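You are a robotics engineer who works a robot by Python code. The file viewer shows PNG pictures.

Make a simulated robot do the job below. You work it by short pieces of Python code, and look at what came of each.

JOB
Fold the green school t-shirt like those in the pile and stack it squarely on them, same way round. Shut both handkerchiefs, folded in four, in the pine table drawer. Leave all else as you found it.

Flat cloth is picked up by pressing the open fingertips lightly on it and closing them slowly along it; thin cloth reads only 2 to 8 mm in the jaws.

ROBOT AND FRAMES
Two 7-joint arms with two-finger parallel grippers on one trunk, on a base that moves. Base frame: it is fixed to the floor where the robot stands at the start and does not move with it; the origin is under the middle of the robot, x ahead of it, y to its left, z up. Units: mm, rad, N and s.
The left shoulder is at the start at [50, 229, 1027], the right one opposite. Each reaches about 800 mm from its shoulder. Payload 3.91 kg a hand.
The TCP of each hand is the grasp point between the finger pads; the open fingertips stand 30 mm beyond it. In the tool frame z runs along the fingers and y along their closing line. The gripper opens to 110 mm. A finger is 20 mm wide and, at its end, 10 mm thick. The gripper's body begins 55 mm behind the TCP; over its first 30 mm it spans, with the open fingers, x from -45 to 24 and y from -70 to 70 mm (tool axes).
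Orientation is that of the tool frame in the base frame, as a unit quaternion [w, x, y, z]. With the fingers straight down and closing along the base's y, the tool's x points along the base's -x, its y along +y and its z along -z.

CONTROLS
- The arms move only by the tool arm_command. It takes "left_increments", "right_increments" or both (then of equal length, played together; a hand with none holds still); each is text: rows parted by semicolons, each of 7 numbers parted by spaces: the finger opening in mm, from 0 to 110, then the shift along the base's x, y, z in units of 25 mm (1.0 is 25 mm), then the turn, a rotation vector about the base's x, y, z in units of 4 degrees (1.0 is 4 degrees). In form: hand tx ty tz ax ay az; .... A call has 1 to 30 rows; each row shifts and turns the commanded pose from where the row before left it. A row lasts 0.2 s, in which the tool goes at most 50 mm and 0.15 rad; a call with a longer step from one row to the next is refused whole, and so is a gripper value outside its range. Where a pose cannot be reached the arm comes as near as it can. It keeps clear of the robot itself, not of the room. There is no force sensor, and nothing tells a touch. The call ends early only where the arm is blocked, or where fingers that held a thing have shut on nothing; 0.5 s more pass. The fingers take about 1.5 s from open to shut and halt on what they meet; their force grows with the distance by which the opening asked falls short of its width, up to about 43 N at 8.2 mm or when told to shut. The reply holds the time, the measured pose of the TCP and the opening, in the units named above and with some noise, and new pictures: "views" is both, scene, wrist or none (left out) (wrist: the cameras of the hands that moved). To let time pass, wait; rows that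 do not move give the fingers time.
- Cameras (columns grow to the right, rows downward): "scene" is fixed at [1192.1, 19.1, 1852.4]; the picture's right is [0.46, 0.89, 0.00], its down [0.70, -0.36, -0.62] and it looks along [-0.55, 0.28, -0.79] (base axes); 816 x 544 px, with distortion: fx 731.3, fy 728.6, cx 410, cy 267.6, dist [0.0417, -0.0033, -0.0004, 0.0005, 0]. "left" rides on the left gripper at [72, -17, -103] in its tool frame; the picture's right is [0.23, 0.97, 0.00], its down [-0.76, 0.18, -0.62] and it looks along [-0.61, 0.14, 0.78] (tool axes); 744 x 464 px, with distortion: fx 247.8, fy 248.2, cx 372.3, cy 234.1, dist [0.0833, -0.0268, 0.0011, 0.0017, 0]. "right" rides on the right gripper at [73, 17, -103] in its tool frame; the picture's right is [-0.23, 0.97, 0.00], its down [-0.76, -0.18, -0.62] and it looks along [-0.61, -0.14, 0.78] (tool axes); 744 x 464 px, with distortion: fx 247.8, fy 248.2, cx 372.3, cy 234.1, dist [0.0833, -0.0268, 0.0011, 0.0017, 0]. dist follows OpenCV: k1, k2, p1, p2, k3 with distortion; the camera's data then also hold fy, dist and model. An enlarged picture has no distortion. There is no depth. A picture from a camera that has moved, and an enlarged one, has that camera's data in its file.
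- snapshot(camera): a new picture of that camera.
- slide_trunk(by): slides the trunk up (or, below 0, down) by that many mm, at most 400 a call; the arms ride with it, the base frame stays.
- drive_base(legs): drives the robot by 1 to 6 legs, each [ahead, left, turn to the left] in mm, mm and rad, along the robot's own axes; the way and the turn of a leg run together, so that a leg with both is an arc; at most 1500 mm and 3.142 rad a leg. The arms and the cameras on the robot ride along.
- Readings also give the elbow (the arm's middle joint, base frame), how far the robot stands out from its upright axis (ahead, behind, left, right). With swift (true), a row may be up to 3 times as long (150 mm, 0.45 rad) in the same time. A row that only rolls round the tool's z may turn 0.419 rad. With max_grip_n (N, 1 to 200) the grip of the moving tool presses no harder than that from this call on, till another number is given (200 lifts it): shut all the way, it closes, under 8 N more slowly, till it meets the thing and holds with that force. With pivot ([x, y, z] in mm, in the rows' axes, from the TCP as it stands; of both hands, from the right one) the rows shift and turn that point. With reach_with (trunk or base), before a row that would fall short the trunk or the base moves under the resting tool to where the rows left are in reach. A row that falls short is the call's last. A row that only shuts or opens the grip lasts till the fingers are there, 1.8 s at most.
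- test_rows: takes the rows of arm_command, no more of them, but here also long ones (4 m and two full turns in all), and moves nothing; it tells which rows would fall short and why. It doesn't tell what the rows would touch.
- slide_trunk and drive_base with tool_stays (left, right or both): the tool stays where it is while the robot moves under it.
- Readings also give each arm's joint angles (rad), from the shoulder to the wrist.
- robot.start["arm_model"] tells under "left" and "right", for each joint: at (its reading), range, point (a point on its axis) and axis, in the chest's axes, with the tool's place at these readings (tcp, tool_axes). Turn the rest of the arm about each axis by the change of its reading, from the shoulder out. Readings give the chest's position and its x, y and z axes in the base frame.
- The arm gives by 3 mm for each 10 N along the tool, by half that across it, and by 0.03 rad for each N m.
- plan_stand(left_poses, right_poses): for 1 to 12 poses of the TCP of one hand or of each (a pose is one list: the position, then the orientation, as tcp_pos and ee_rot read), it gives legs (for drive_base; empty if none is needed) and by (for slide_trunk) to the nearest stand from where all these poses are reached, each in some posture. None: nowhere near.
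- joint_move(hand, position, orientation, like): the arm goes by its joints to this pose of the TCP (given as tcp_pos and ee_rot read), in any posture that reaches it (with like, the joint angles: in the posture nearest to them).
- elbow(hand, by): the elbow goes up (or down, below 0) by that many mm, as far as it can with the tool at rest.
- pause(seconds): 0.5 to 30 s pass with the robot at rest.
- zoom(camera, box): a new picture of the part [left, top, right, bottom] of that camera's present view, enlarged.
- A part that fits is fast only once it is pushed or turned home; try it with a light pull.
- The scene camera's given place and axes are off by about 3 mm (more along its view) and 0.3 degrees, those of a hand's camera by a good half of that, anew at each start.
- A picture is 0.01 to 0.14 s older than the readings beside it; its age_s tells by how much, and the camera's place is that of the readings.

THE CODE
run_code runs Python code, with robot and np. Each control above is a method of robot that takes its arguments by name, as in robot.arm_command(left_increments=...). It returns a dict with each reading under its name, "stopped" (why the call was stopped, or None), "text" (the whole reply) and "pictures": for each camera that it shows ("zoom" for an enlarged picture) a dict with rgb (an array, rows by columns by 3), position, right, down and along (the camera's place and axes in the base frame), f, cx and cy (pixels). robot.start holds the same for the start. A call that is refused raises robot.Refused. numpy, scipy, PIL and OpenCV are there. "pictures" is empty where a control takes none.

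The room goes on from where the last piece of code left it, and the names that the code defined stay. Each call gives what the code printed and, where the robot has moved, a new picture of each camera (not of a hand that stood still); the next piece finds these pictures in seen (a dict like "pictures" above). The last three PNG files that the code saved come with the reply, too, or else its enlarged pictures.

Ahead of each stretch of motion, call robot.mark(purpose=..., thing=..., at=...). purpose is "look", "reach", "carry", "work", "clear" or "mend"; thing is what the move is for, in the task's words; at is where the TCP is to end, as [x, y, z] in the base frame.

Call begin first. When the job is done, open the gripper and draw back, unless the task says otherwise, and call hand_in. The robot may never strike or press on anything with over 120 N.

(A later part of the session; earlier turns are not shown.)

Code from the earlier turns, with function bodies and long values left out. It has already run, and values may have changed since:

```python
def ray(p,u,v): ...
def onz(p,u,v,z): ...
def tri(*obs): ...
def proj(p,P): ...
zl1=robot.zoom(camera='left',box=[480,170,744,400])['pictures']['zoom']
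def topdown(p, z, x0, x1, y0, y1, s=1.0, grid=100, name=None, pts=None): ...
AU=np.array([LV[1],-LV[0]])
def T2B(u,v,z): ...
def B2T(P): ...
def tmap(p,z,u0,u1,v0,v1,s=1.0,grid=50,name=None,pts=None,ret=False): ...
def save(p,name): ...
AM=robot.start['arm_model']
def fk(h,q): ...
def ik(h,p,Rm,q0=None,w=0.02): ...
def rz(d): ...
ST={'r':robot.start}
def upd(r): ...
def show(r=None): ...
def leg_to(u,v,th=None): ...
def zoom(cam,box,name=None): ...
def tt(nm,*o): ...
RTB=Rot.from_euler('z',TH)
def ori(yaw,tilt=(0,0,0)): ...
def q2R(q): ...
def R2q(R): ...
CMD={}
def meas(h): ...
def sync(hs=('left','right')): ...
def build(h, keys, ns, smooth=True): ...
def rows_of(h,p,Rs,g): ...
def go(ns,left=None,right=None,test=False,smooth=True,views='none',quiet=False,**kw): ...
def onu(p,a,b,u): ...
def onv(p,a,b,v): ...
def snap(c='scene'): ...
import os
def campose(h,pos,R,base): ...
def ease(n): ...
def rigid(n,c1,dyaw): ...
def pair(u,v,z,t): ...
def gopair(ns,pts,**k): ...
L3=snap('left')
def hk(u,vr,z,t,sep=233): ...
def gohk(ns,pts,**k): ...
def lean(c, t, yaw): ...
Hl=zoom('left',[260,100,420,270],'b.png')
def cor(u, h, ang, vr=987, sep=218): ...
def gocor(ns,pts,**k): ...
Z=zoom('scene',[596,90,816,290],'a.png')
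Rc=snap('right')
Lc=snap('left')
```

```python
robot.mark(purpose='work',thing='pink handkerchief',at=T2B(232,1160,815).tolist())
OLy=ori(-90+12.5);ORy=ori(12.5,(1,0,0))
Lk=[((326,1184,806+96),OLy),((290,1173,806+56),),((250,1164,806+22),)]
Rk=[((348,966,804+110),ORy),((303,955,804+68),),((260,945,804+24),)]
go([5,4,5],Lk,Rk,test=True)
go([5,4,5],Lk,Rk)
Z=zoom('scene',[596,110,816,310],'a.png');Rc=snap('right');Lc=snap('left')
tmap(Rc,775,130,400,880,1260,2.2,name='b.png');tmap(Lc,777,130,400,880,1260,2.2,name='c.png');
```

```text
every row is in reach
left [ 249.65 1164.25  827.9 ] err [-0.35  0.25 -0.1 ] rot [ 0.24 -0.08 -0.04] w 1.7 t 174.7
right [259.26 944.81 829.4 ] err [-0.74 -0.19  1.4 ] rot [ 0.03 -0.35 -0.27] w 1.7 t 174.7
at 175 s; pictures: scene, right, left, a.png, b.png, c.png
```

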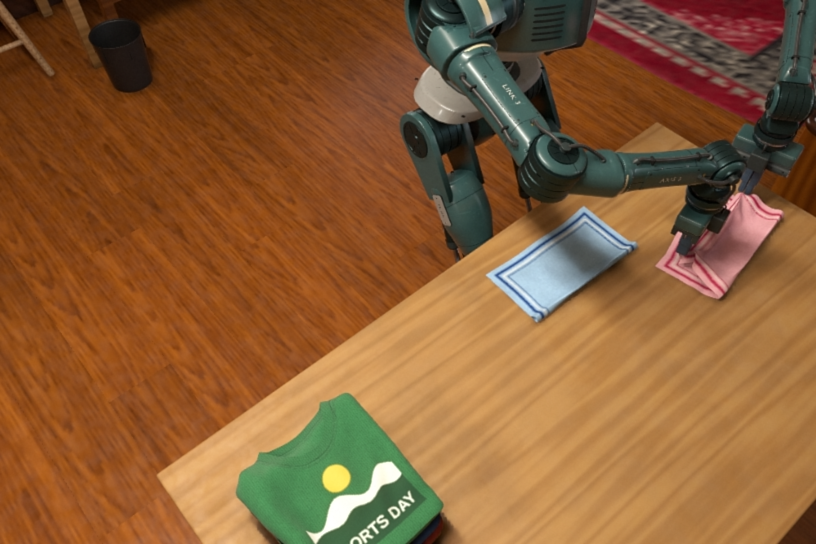

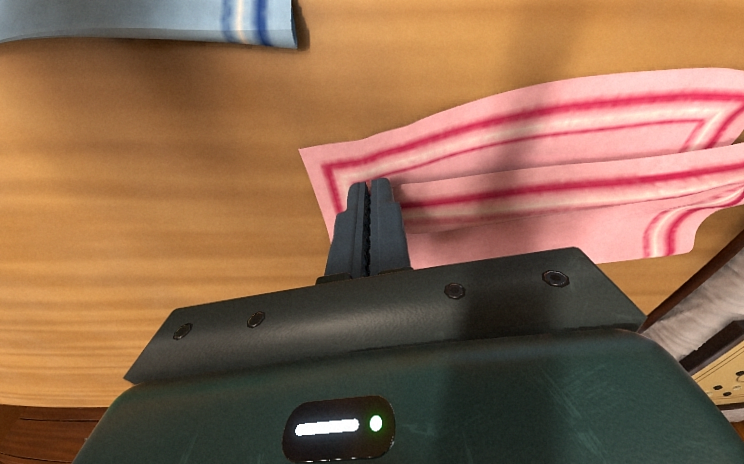

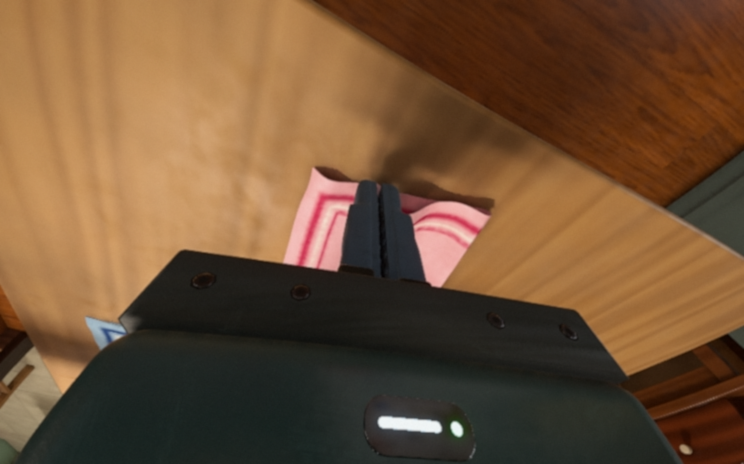

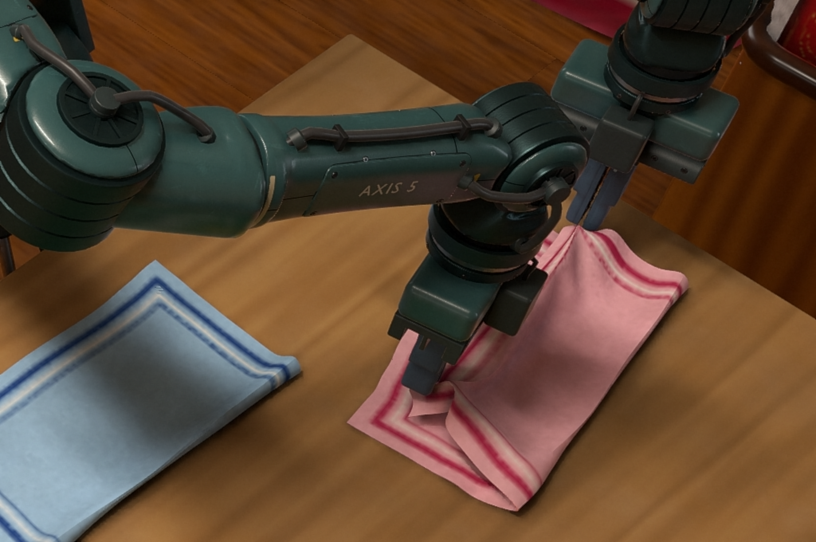

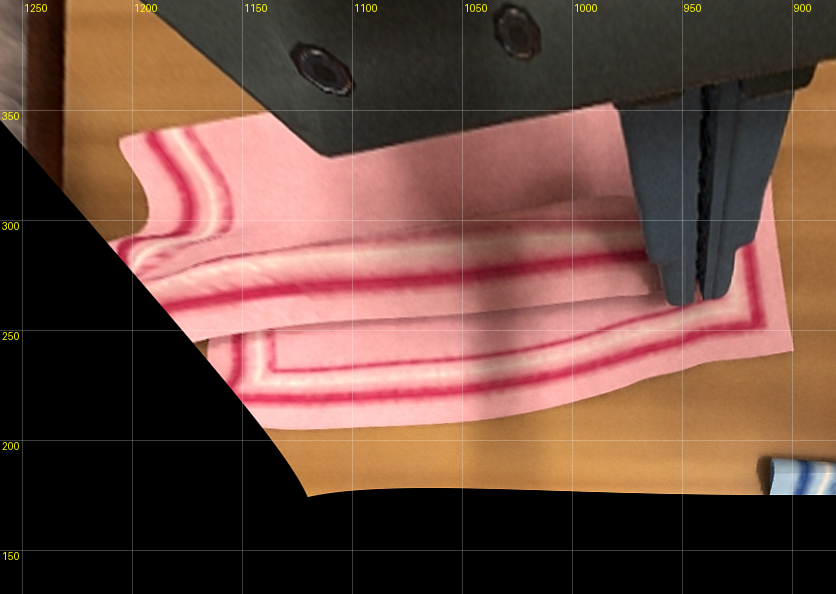

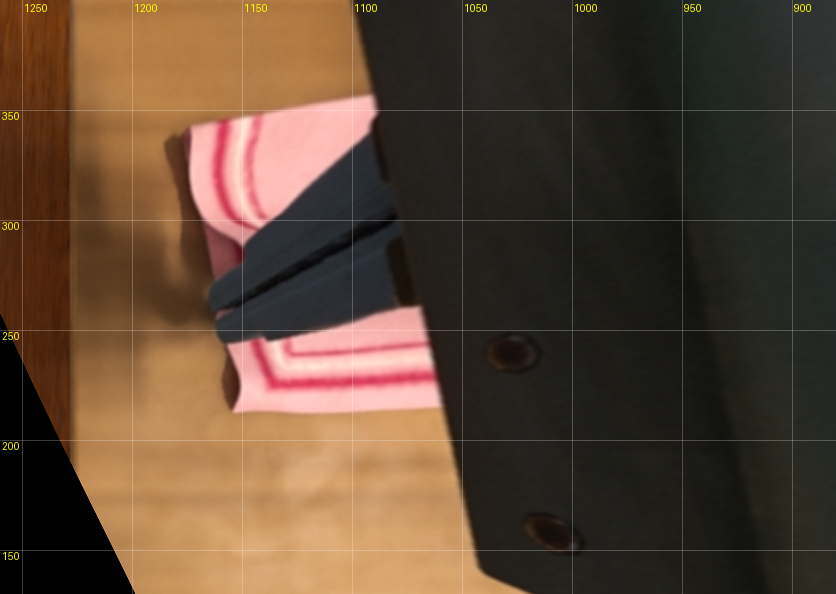

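```python
go([4],[((241,1158,806+6),ori(-90+9))],[((241,938,804+6),ori(9))])
robot.mark(purpose='clear',thing='pink handkerchief',at=T2B(235,1158,880).tolist())
go([1,3,4],[(None,None,22),((236,1158,828),None,34),((228,1158,885),None,44)],[(None,None,22),((241,933,826),None,34),((235,925,883),None,44)])
Z=zoom('scene',[596,110,816,310],'a.png');Rc=snap('right');Lc=snap('left')
tmap(Z,776,130,420,860,1240,2.2,name='b.png');tmap(Rc,776,130,420,860,1240,2.2,name='c.png');
```

```text
left [ 240.56 1158.52  811.6 ] err [-0.44  0.52 -0.4 ] rot [-0.08  0.08  0.05] w 1.7 t 176.0
right [239.74 938.5  810.8 ] err [-1.26  0.5   0.8 ] rot [0.12 0.11 0.2 ] w 1.7 t 176.0
left [ 227.86 1159.21  885.  ] err [-0.14  1.21  0.  ] rot [-0.08 -0.08 -0.1 ] w 44.3 t 178.6
right [234.16 925.13 883.7 ] err [-0.84  0.13  0.7 ] rot [ 0.11 -0.12  0.2 ] w 44.8 t 178.6
at 179 s; pictures: scene, right, left, a.png, b.png, c.png
```

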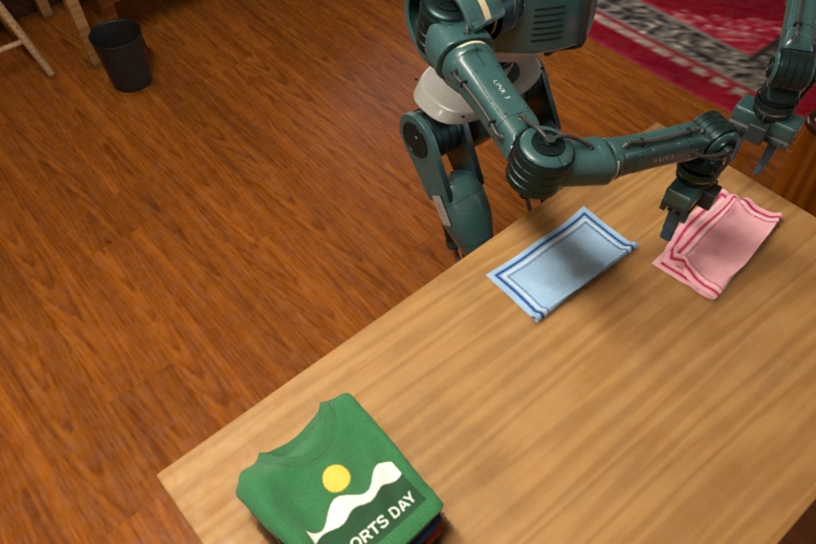

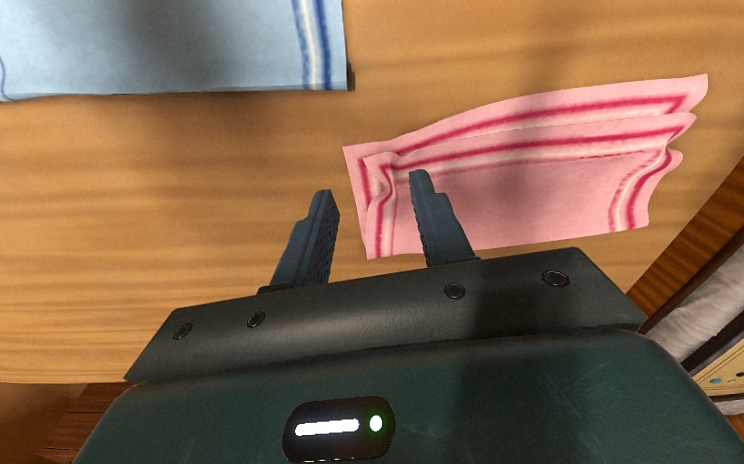

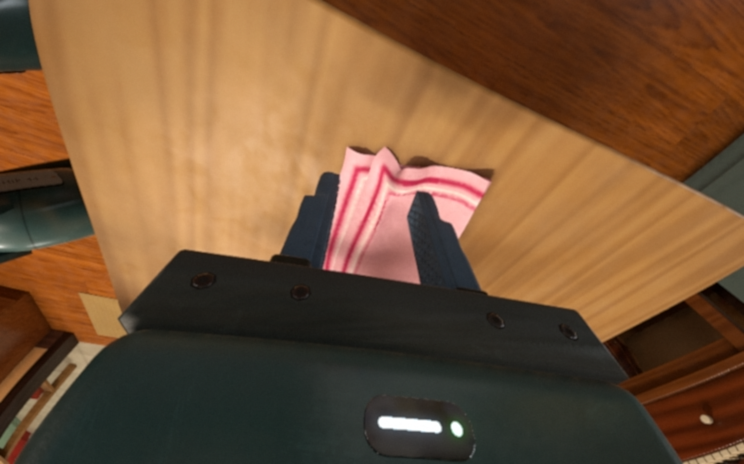

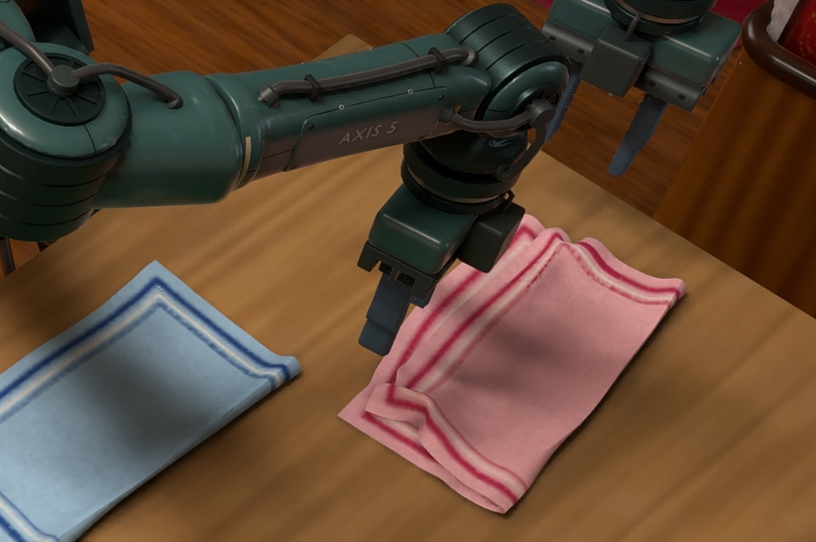

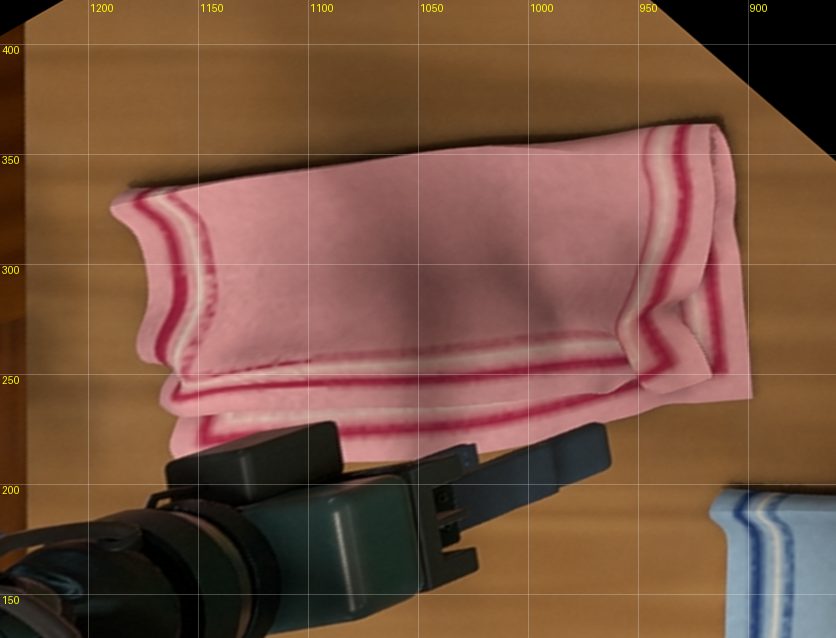

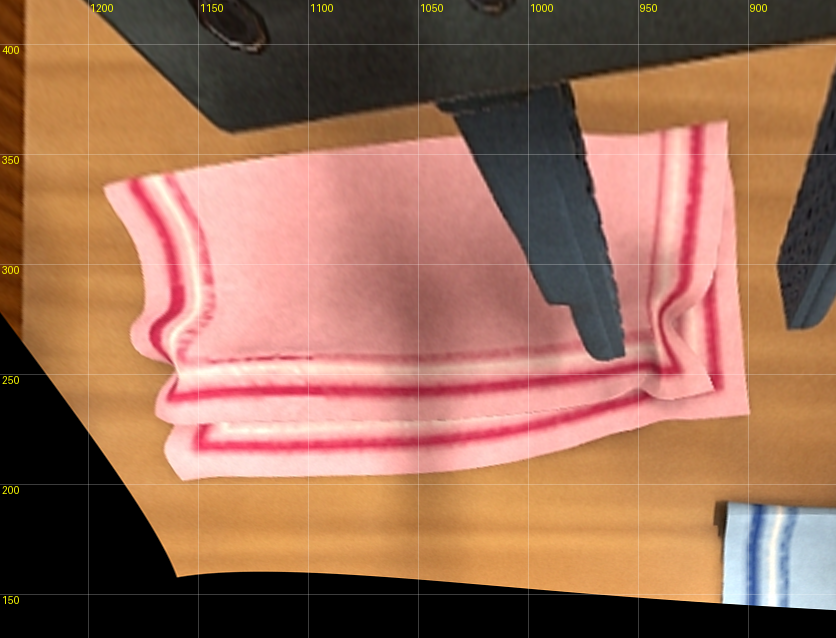

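```python
PK=dict(c=(283,1037),yaw=6)
Zpk=Z;Rpk=Rc;Lpk=Lc
# reach check for the side stand, with the arm model
ch=np.array([-250,540,1152.])
q=np.array(ST['r']['left_joint angles'])
for nm,p,R in (('pre',(-80,975,745),ori(-90,(0,-40,0))),('grip',(-47,975,704),ori(-90,(0,-40,0))),('mid',(-170,975,704),ori(-90,(0,-40,0))),('end',(-290,975,704),ori(-90,(0,-40,0))),('up',(-250,975,850),ori(-60)),('pink',(288,1033,806),ori(6)),('hang',(-120,930,830),ori(0)),('lay',(-120,1090,690),ori(0,(-20,0,0))),('blue',(128,775,806),ori(0)),('lay2',(-120,930,690),ori(0,(-20,0,0))),('hang2',(-120,810,830),ori(0))):
    q,e,er=ik('left',np.array(p)-ch,R.as_matrix(),q);print(nm,round(e,1),round(er,3),q,fk('left',q)[2][3]+ch)
```

```text
pre 0.1 0.0 [ 1.12  1.83 -2.55  2.12 -1.12 -0.58  0.8 ] [-270.1  1071.28 1167.12]
grip 0.0 0.0 [ 1.07  1.56 -2.55  1.98 -1.03 -0.72  0.91] [-195.24 1078.89 1130.51]
mid 0.0 0.0 [ 0.64  1.49 -2.55  1.94 -1.28 -1.11  1.11] [-192.68 1077.28 1114.23]
end 0.0 0.0 [ 0.18  1.25 -2.55  1.74 -1.28 -1.56  1.22] [-196.17 1059.17 1041.08]
up 0.0 0.0 [-0.19  2.24 -1.7   2.47 -0.95 -0.35  1.37] [-169.77 1024.98 1325.42]
pink 50.6 0.071 [-1.13  2.52 -0.    1.24 -0.38  0.66  2.96] [  36.97  949.06 1241.11]
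hang 7.4 0.013 [-0.86  2.48 -0.76  2.49 -0.6  -0.42  2.75] [ -12.2   970.36 1295.88]
lay 0.0 0.0 [-0.65  1.66 -0.72  1.44 -0.29  0.57  1.95] [-180.14 1079.03 1153.28]
blue 50.6 0.285 [-1.04  2.55  0.05  1.96 -0.37  0.18  2.98] [  31.73  942.27 1265.13]
lay2 0.3 0.001 [-1.13  1.77 -0.31  1.97 -1.05  0.06  2.84] [-142.09 1074.17 1158.07]
hang2 61.4 0.095 [-1.13  2.15 -0.02  2.49  0.64 -0.68  1.71] [ -37.   1027.83 1206.38]
at 179 s; pictures: none, as the robot has not moved
```

```python
rg=np.array(AM['left']['range'])
def best(h,p,R,ch):
    out=[]
    for s in ([1.0,0.8,-1.4,1.7,1.3,-1.4,0.5],[0.3,1.2,-1.0,1.9,0.5,-1.2,0.8],[0.0,0.8,-0.8,1.8,0.3,-1.2,1.0],[1.4,1.2,-1.9,2.2,0.6,-1.0,0.5]):
        q,e,er=ik(h,np.array(p)-ch,R.as_matrix(),np.array(s));m=np.minimum(q-rg[:,0],rg[:,1]-q).min()
        out.append((round(e,1),round(m,2),q,fk(h,q)[2][3]+ch))
    return sorted(out,key=lambda o:(o[0]>1,-o[1]))[0]
for nm,p,R in (('pre',(-80,975,745),ori(-90,(0,-40,0))),('grip',(-47,975,704),ori(-90,(0,-40,0))),('mid',(-170,975,704),ori(-90,(0,-40,0))),('end',(-290,975,704),ori(-90,(0,-40,0))),('up',(-250,975,850),ori(-60)),('pink',(288,1033,806),ori(6)),('hang',(-120,930,830),ori(0)),('lay',(-120,1090,690),ori(0,(-20,0,0))),('blue',(128,775,806),ori(0)),('lay2',(-120,930,690),ori(0,(-20,0,0))),('lay2r',(-120,880,690),ori(0,(20,0,0))),('hang2',(-120,810,830),ori(0))):
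    print(nm,*best('left',p,R,ch))
```

```text
pre 0.1 0.39 [ 0.39  1.71 -1.94  2.12 -1.13 -0.75  0.93] [-216.25 1078.57 1172.42]
grip 0.1 0.53 [ 0.47  1.56 -1.94  1.98 -1.03 -0.72  0.9 ] [-197.11 1078.9  1130.28]
mid 0.0 0.57 [-0.27  1.53 -1.6   1.94 -1.31 -1.05  1.09] [-209.51 1077.84 1119.71]
end 0.0 0.63 [-0.38  1.36 -1.84  1.74 -1.43 -1.38  1.18] [-236.46 1067.81 1075.19]
up 0.1 0.05 [ 0.43  2.36 -1.99  2.47  0.53 -0.22 -0.29] [-292.62 1001.18 1336.47]
pink 0.1 0.72 [ 1.22  0.87 -1.47  0.81  1.52 -1.29  0.04] [   1.81  993.87 1079.74]
hang 7.4 0.02 [ 0.89  2.04 -1.82  2.49  0.99 -0.84  0.64] [-297.82 1054.79 1224.6 ]
lay 0.1 0.94 [-0.17  1.63 -1.16  1.44 -0.4   0.59  2.02] [-192.12 1079.57 1150.66]
blue 0.0 0.51 [ 0.96  0.98 -1.37  2.    1.14 -1.43  1.01] [ -43.84 1016.31 1047.27]
lay2 0.0 0.55 [ 0.6   1.62 -1.88  1.97  1.59 -0.27  0.06] [-202.63 1079.58 1144.99]
lay2r 0.0 0.26 [ 0.42  1.25 -1.73  2.25  0.27 -1.36  1.47] [-155.44 1056.77 1043.74]
hang2 61.8 0.02 [ 0.77  1.5  -1.72  2.49  0.81 -1.1   1.17] [-172.15 1076.64 1118.89]
at 179 s; pictures: none, as the robot has not moved
```

```python
robot.mark(purpose='reach',thing='pine table drawer',at=T2B(-47,975,704).tolist())
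r=upd(robot.slide_trunk(by=85))
r=upd(robot.drive_base(legs=[leg_to(-228,528)]));sync();show()
OH=ori(-90,(0,-40,0));ZH=np.array([np.sin(np.radians(40)),0,-np.cos(np.radians(40))])
BAR=np.array([-36.,975,695])
Lk=[((40,930,900),ori(-88,(0,-20,0)),36),((-60,972,810),ori(-90,(0,-37,0)),30),(BAR-62*ZH,OH,30)]
go([8,5,4],Lk,test=True);
```

```text
t 184.3 stopped None base [280.6, 339.4, 0.238] T [-226.03  525.12] chest z 1236.9
left [227.19 724.39 969.5 ] w 44.3 q [ 1.73  0.73 -2.04  1.79  1.62 -1.2  -0.4 ] elb [  62.53  953.07 1267.1 ]
right [233.5  491.24 968.8 ] w 44.8 q [ 1.43  0.35 -1.63  1.58  1.44 -1.46  1.09] elb [ 119.36  215.29 1194.  ]
every row is in reach
at 184 s; pictures: scene, right, left
```

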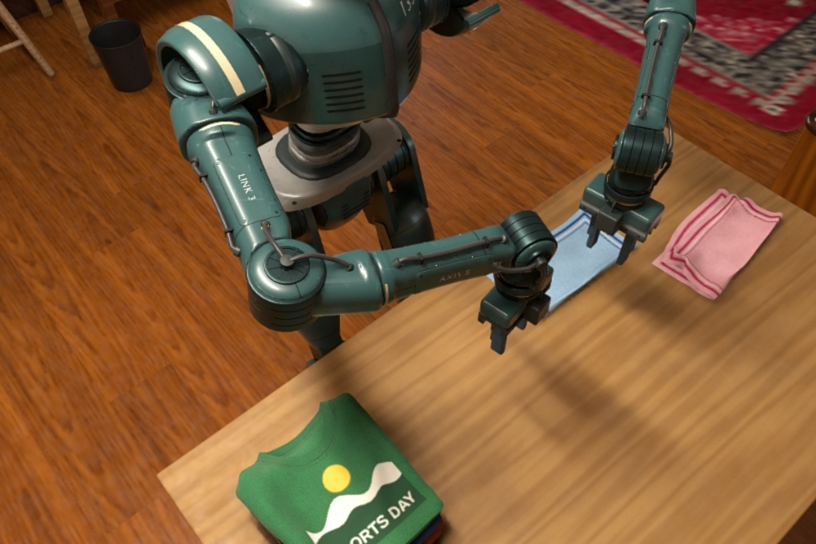

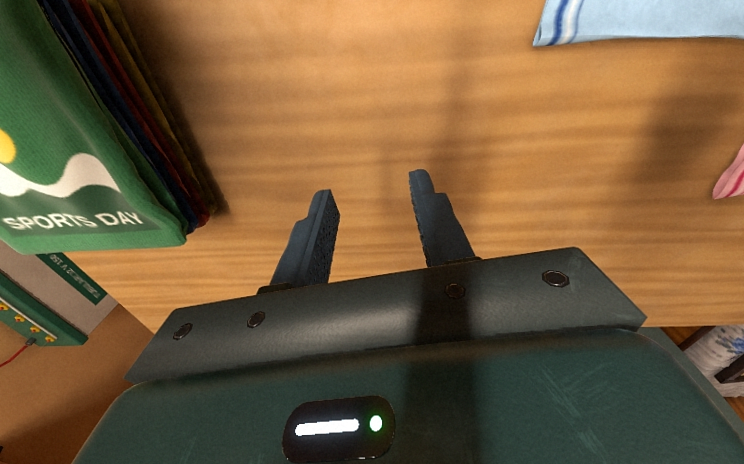

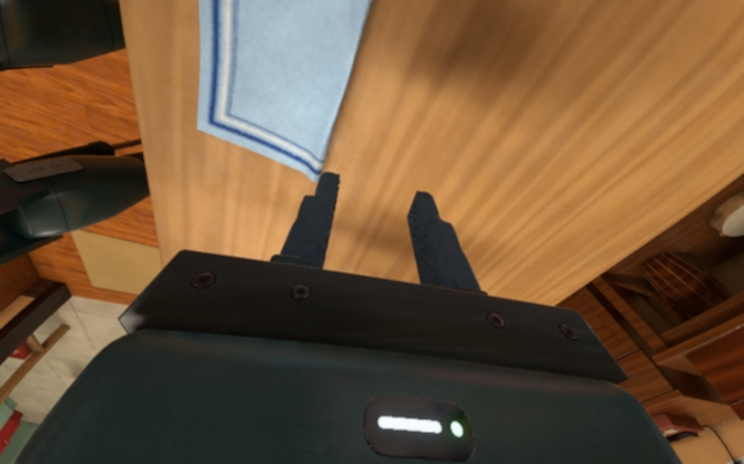

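```python
go([8,5,4],Lk);show()
Hc=zoom('left',[240,30,560,270],'a.png')
```

```text
left [-75.87 976.31 742.3 ] err [-0.02  1.31 -0.19] rot [-0.04  0.14 -0.33] w 31.7 t 188.4
t 188.4 stopped None base [280.6, 339.8, 0.238] T [-225.93  525.51] chest z 1237.0
left [-75.87 976.31 742.3 ] w 31.7 q [ 0.71  1.37 -2.44  1.79 -1.16 -0.95  1.14] elb [-143.02 1060.15 1171.9 ]
right [233.42 492.18 969.1 ] w 44.8 q [ 1.43  0.35 -1.63  1.58  1.44 -1.46  1.09] elb [ 119.36  215.29 1194.  ]
at 188 s; pictures: scene, left, a.png
```

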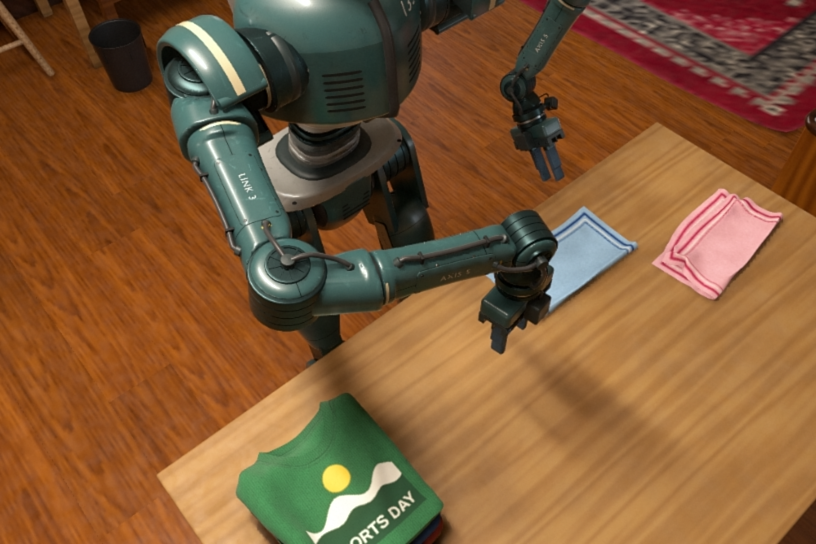

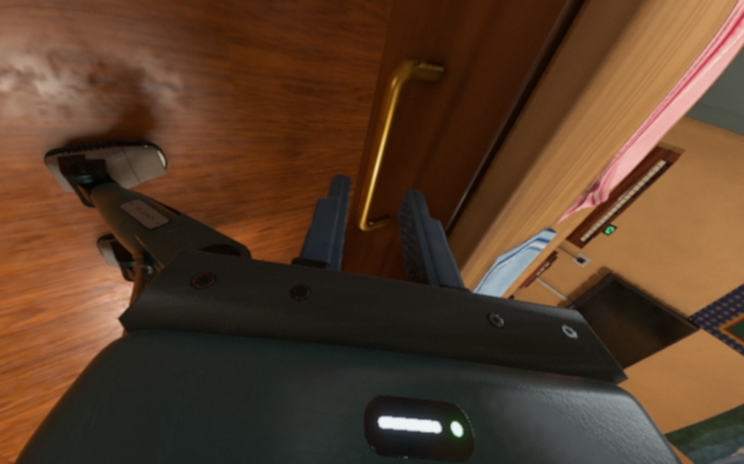

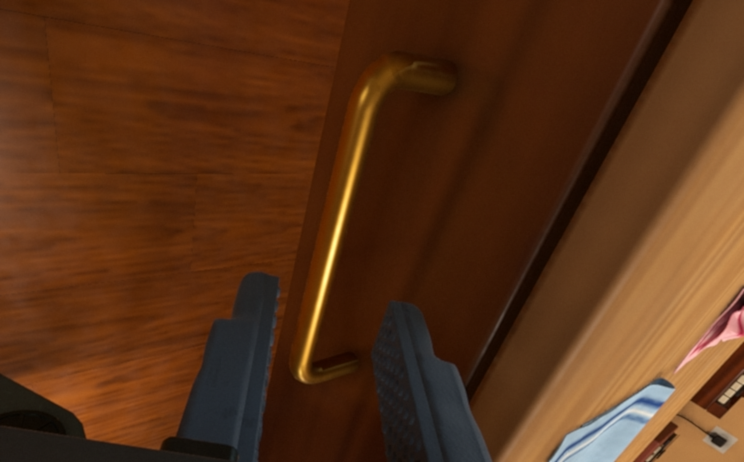

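```python
def line_uz(*obs):
    A=[];b=[]
    for p,a,c in obs:
        o,d=ray(p,a,c);o=B2T(o);du=d[:2]@AU;n=np.array([d[2],-du]);n/=np.linalg.norm(n);A.append(n);b.append(n@[o[0],o[2]])
    A=np.array(A);b=np.array(b);x=np.linalg.lstsq(A,b,rcond=None)[0];return x,A@x-b
print(line_uz((Hc,335,232),(Hl,227,340),(zl1,420,64),(L3,275,95)))
tt('L bend',(Hc,374,80),(Hl,230,270));tt('R bend',(Hc,302,372),(Hl,228,410))
print('bases',B2T(onz(Hc,452,78,692)),B2T(onz(Hc,355,361,692)))
print('finger mid in picture',proj(Hc,[T2B(*(meas('left')[0]+s*ZH)) for s in (30,62)]))
```

```text
(array([-35.26, 693.18]), array([ 2.85,  1.44, -3.49, -0.42]))
L bend [ -32.58 1033.54  694.88] [0.1 0.1]
R bend [-31.12 924.24 695.5 ] [1.7 1.7]
bases [   6.89 1037.28  692.  ] [  5.17 919.15 692.  ]
finger mid in picture [[320.44 308.75]
 [320.68 263.81]]
at 188 s; pictures: none, as the robot has not moved
```

```python
BAR=np.array([-34.,977,693.5]);GP=BAR-14*ZH
go([5,2],[(GP,OH,30),(None,None,0)])
zoom('left',[240,30,560,270],'a.png');
```

```text
left [-43.7  978.34 703.7 ] err [-0.7   1.34 -0.52] rot [-0.21  0.24 -0.06] w 9.7 t 191.5
at 192 s; pictures: scene, left, a.png
```

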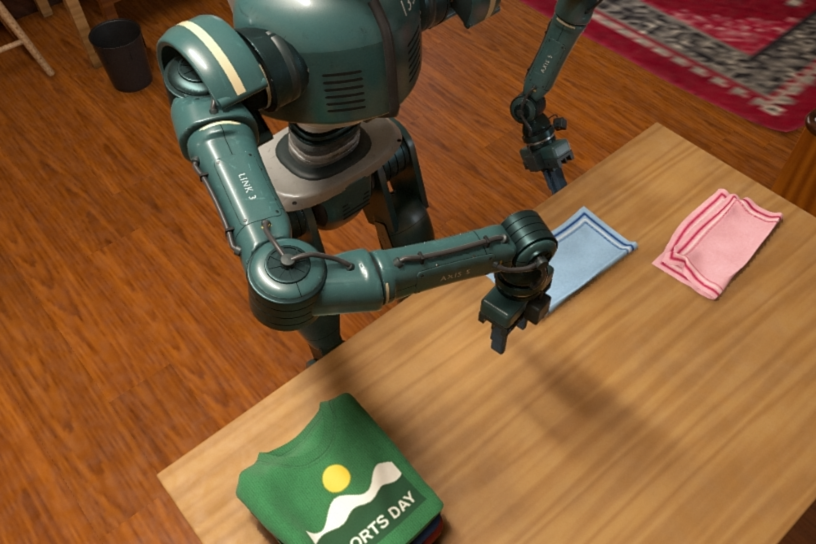

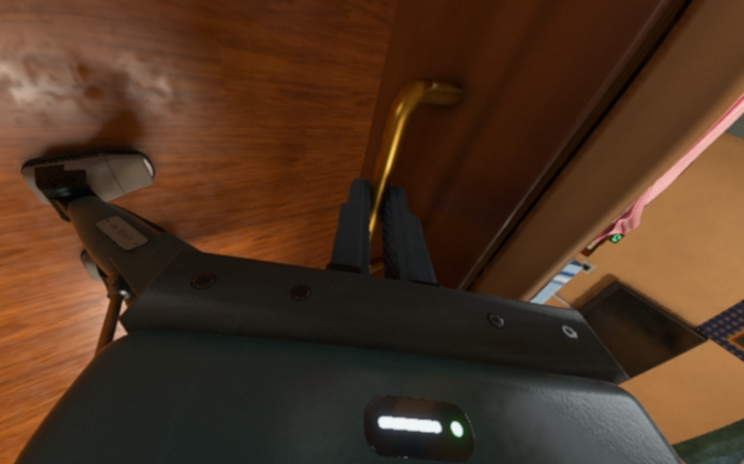

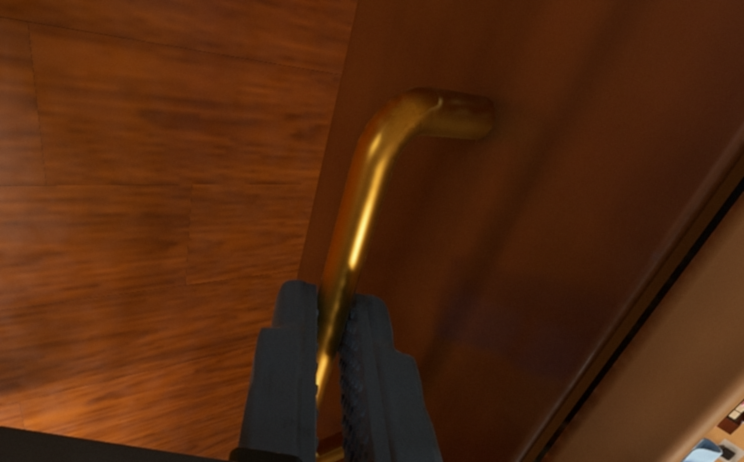

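```python
robot.mark(purpose='work',thing='pine table drawer',at=T2B(*(GP+[-230,0,0])).tolist())
go([3],[(GP+[-12,0,0],)])
e=meas('left')[0]-CMD['left'][0]
if abs(e[0])<4:
    go([11],[(GP+[-160,0,0],)]);show()
zoom('scene',[430,90,690,280],'a.png');
```

```text
left [-51.42 978.34 703.6 ] err [ 3.58  1.34 -0.62] rot [-0.18  0.13  0.05] w 9.7 t 192.4
left [-199.64  979.15  701.4 ] err [ 3.36  2.15 -2.82] rot [-0.19 -0.2  -0.03] w 9.7 t 195.0
t 195.0 stopped None base [280.6, 339.8, 0.238] T [-225.93  525.51] chest z 1236.7
left [-199.64  979.15  701.4 ] w 9.7 q [ 0.04  1.2  -2.09  1.52 -1.28 -1.22  1.28] elb [-184.   1040.29 1106.9 ]
right [233.54 492.67 968.9 ] w 44.8 q [ 1.43  0.35 -1.63  1.58  1.44 -1.46  1.09] elb [ 119.36  215.29 1194.  ]
at 195 s; pictures: scene, left, a.png
```

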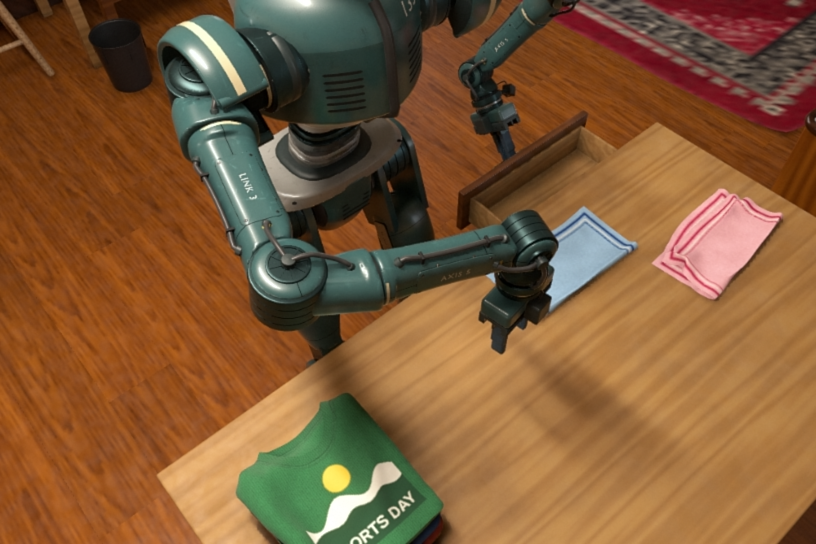

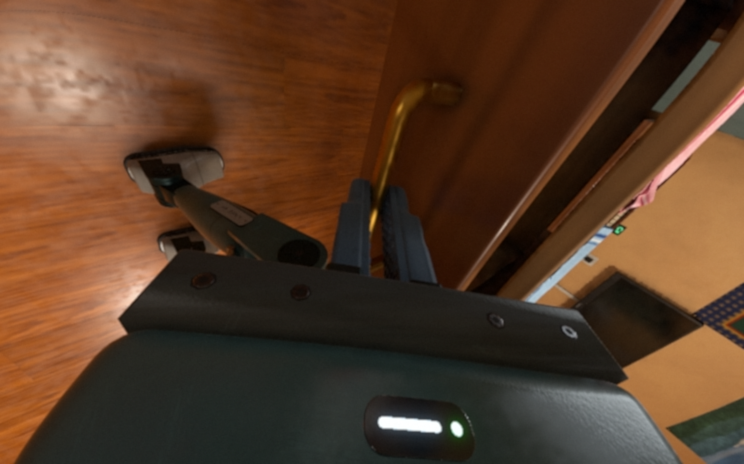

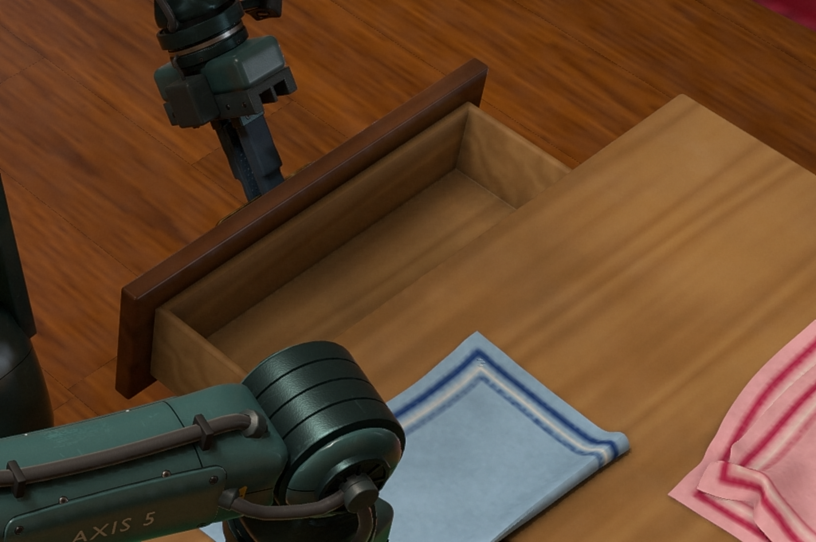

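```python
for D in (185,205,225,245):
    go([3],[(GP+[-D,1,-1],)])
    e=meas('left')[0]-CMD['left'][0]
    if e[0]>7 or ST['r']['stopped']: break
show()
Zd=zoom('scene',[400,70,680,280],'a.png');
```

```text
left [-225.43  979.29  701.1 ] err [ 2.57  1.29 -2.12] rot [-0.12 -0.47 -0.08] w 9.7 t 196.0
left [-245.12  979.09  701.  ] err [ 2.88  1.09 -2.22] rot [-0.12 -0.47 -0.08] w 9.7 t 197.0
left [-265.69  979.52  700.7 ] err [ 2.31  1.52 -2.52] rot [-0.12 -0.47 -0.08] w 9.7 t 197.9
left [-285.41  979.22  700.7 ] err [ 2.59  1.22 -2.52] rot [-0.09  0.02  0.01] w 9.7 t 199.0
t 199.0 stopped None base [280.6, 339.8, 0.238] T [-225.93  525.51] chest z 1236.7
left [-285.41  979.22  700.7 ] w 9.7 q [-0.18  1.07 -2.1   1.34 -1.29 -1.41  1.36] elb [-218.18 1021.77 1076.  ]
right [233.49 492.48 968.9 ] w 44.8 q [ 1.43  0.35 -1.63  1.58  1.44 -1.46  1.09] elb [ 119.36  215.29 1194.  ]
at 199 s; pictures: scene, left, a.png
```

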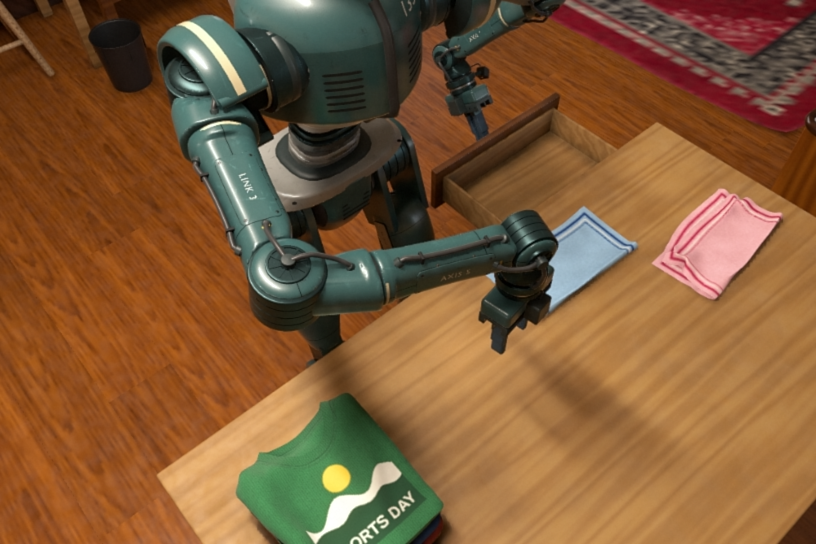

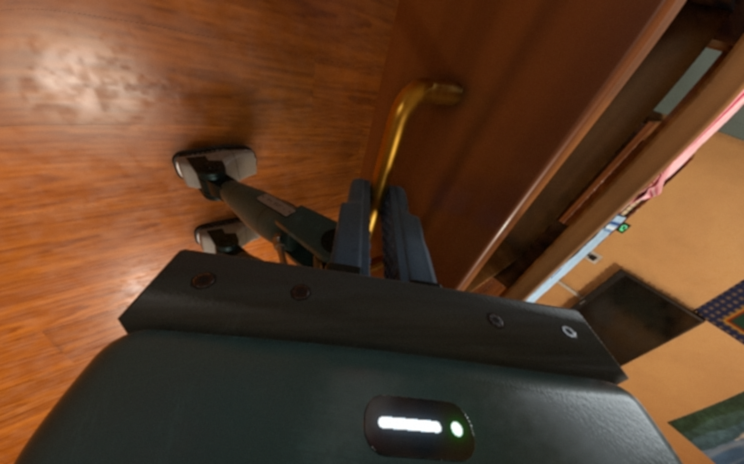

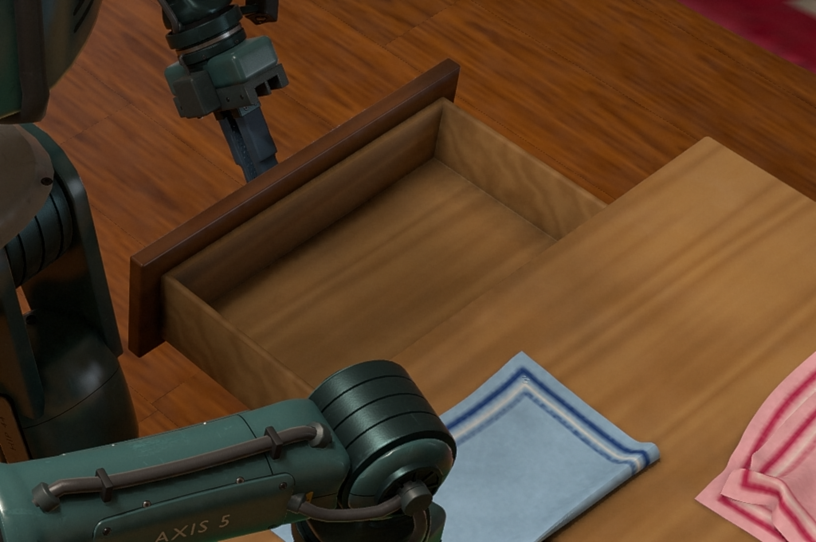

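```python
print('panel',onu(Zd,131,257,-242),onu(Zd,451,59,-242),onu(Zd,142,264,-224),onu(Zd,460,64,-224))
for u in (-218,-212): print(u,'top in L',onu(Zd,441,106,u),'floor L',onu(Zd,435,156,u),'top in R',onu(Zd,174,276,u))
cur=CMD['left'][0]
Lk=[(cur+[2,0,-1],None,30),(cur-55*ZH,None,30),((-270,985,850),ori(-70,(0,-25,0)),40),((0,1010,900),ori(-30,(0,-8,0)),50),((288,1032,838),ori(6),52)]
go([2,4,6,9,9],Lk,test=True);
```

```text
panel [-242.    781.3   738.85] [-242.   1178.57  736.92] [-224.    777.08  746.84] [-224.   1168.29  747.49]
-218 top in L [-218.   1143.15  716.28] floor L [-218.   1149.15  652.69] top in R [-218.    809.34  716.29]
-212 top in L [-212.   1134.61  724.77] floor L [-212.   1140.57  661.65] top in R [-212.    803.3   724.77]
left hand would fall short: row 26, 27, 28, 29, 30 (row 26: joint 1 at its end (1 is at the shoulder); short by 4.0 mm and 0.0 rad; another posture of the arm reaches the last pose; with reach_with the robot looks for a place from which the rows are in reach)
at 199 s; pictures: scene
```

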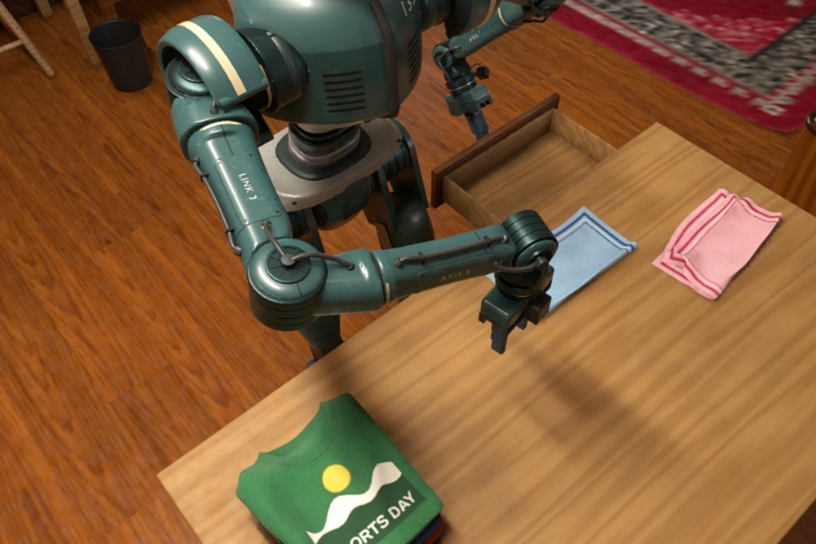

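```python
Lk=[(cur+[2,0,-1],None,30),(cur-50*ZH,None,30),((-290,1020,805),ori(-75,(0,-28,0)),36),((-50,1080,832),ori(-40,(0,-12,0)),46),((288,1032,838),ori(6),52)]
go([2,4,5,9,10],Lk,test=True);
```

```text
every row is in reach
at 199 s; pictures: scene
```

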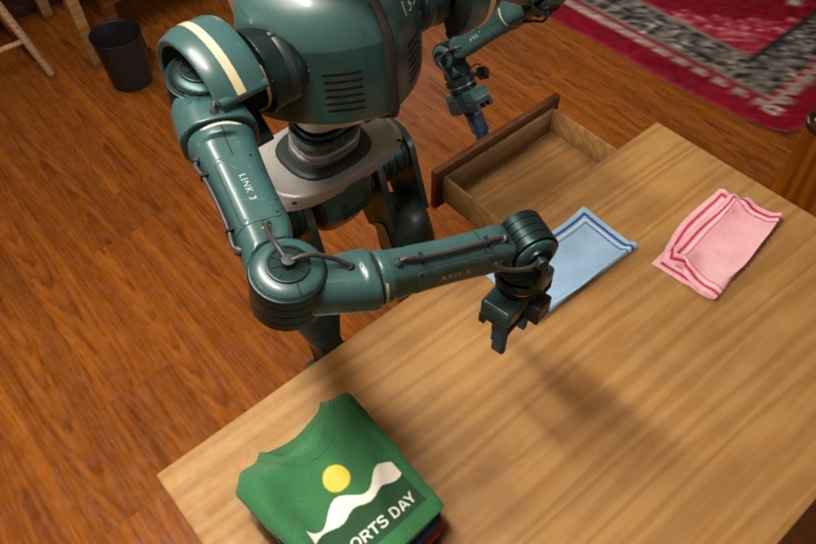

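```python
robot.mark(purpose='reach',thing='pink handkerchief',at=T2B(288,1032,808).tolist())
go([2,4,5,9,10],Lk);show()
Lc=snap('left');tmap(Lc,779,180,400,880,1220,3,name='a.png',pts=[(288,1032)]);
```

```text
left [ 287.95 1033.66  837.1 ] err [-0.05  1.66 -0.9 ] rot [ 0.01  0.11 -0.19] w 50.7 t 206.4
t 206.4 stopped None base [280.6, 339.8, 0.238] T [-225.93  525.51] chest z 1237.6
left [ 287.95 1033.66  837.1 ] w 50.7 q [ 0.76  0.69 -0.46  0.77 -2.33  1.46  3.01] elb [   3.49  950.93 1073.9 ]
right [233.4  492.09 968.9 ] w 44.8 q [ 1.43  0.35 -1.63  1.58  1.44 -1.46  1.09] elb [ 119.36  215.29 1194.  ]
at 206 s; pictures: scene, left, a.png
```

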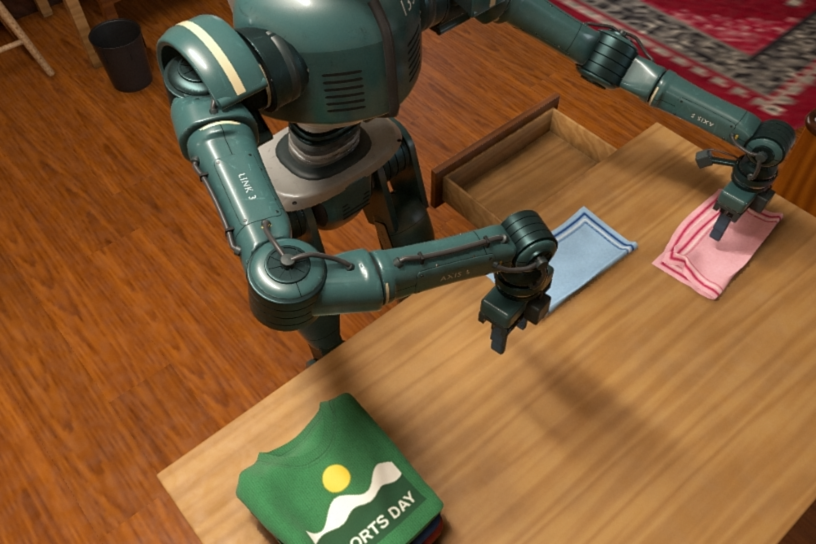

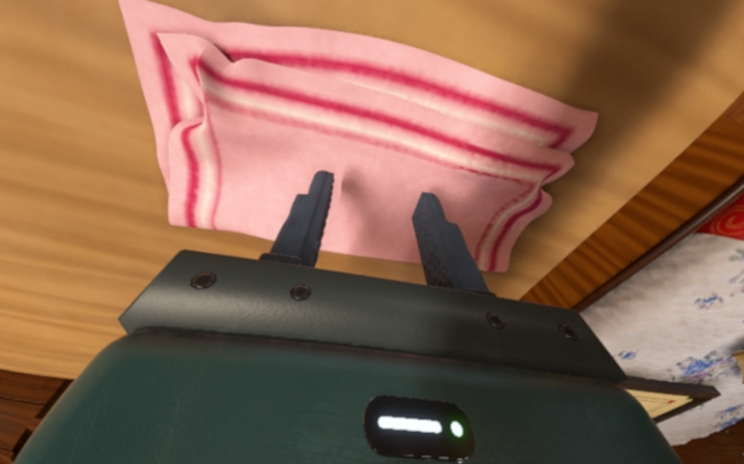

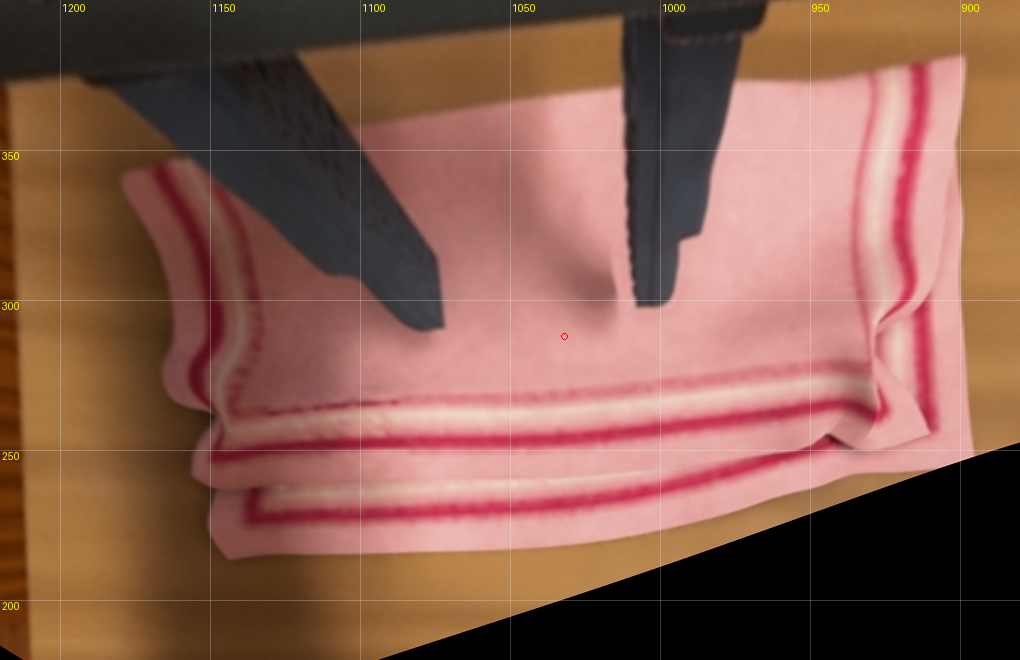

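```python
go([5],[((291,1025,804.5),ori(5.5),52)])
Lk=[((285,1025,870),),((250,1020,945),),((60,1040,945),ori(2)),((-105,1000,900),ori(0)),((-115,905,818),ori(0))]
go([4,4,7,7,6],Lk,test=True);
```

```text
left [ 291.09 1026.63  805.5 ] err [0.09 1.63 1.  ] rot [-0.11  0.12 -0.03] w 50.7 t 207.8
left hand would fall short: row 12 (row 12: joint 6, 7 at its end (1 is at the shoulder); short by 21.0 mm and 0.0 rad; another posture of the arm reaches the last pose; with reach_with the robot looks for a place from which the rows are in reach)
at 208 s; pictures: scene, left
```

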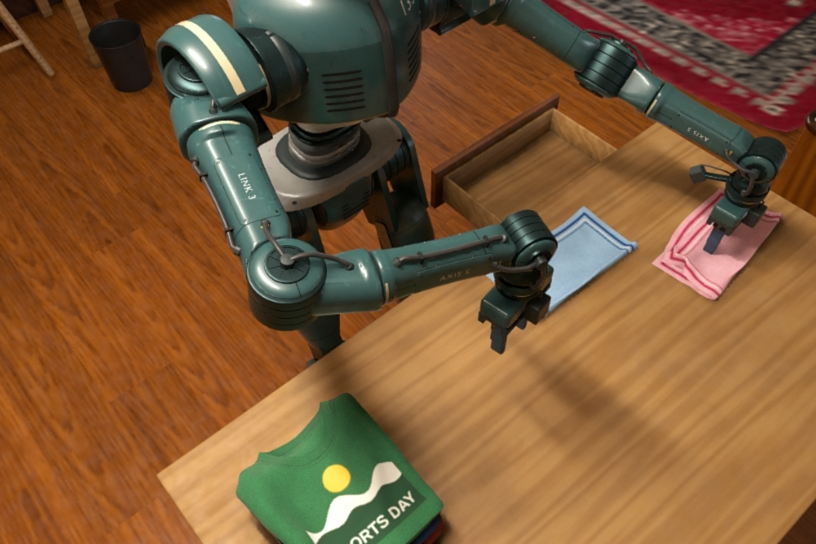

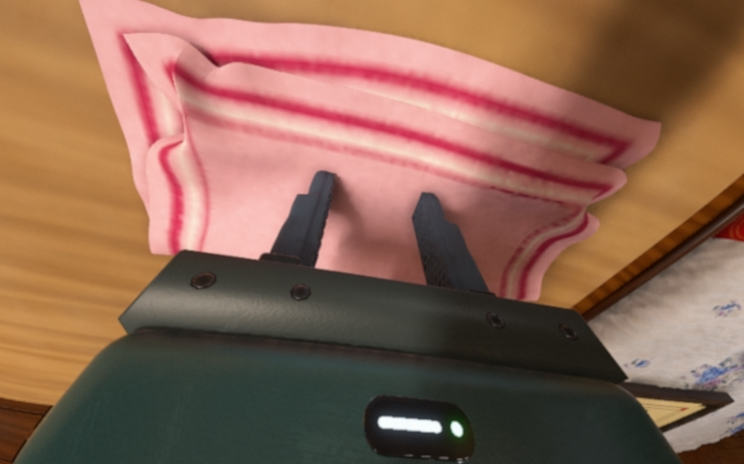

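```python
def tst(nm,ns,Lk):
    pl=build('left',Lk,ns);pp,Rp=CMD['left'];rows=[]
    step=int(np.ceil(len(pl[0])/30))
    idx=list(range(step-1,len(pl[0]),step))
    if idx[-1]!=len(pl[0])-1: idx[-1]=len(pl[0])-1
    for i in idx:
        a,R,w=pl[0][i],pl[1][i],pl[2][i];d=RTB.apply(a-pp);rv=RTB.apply((R*Rp.inv()).as_rotvec())
        rows.append('%.1f %.4f %.4f %.4f %.4f %.4f %.4f'%(w,*(d/25),*(np.degrees(rv)/4)));pp,Rp=a,R
    print(nm,'step',step,':',robot.test_rows(left_increments=';'.join(rows))['text'])
tst('A yaw back',[4,4,7,7,6,8],[((285,1025,870),),((250,1030,940),ori(-10)),((60,1080,935),ori(-35)),((-105,1040,880),ori(-10)),((-120,905,818),ori(0)),((-120,1097,700),ori(0,(15,0,0)))])
tst('B wide',[4,4,7,7,6,8],[((285,1025,870),),((250,1050,935),ori(0)),((60,1130,930),ori(0)),((-110,1080,880),ori(0)),((-120,905,818),ori(0)),((-120,1097,700),ori(0,(15,0,0)))])
tst('C yaw-90',[4,4,7,7,6,8],[((285,1025,870),),((250,1030,940),ori(-10)),((60,1050,935),ori(-55)),((-40,1050,900),ori(-85)),((-20,1055,818),ori(-90)),((-170,1055,700),ori(-90,(0,-15,0)))])
tst('D yaw-180',[4,4,8,8,6,8],[((285,1025,870),),((250,1030,940),ori(-15)),((60,1050,935),ori(-85)),((-105,1000,890),ori(-150)),((-120,905,818),ori(-174)),((-120,1097,700),ori(-174,(15,0,0)))])
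```

```text
A yaw back step 2 : every row is in reach
B wide step 2 : every row is in reach
C yaw-90 step 2 : every row is in reach
D yaw-180 step 2 : every row is in reach
at 208 s; pictures: scene
```

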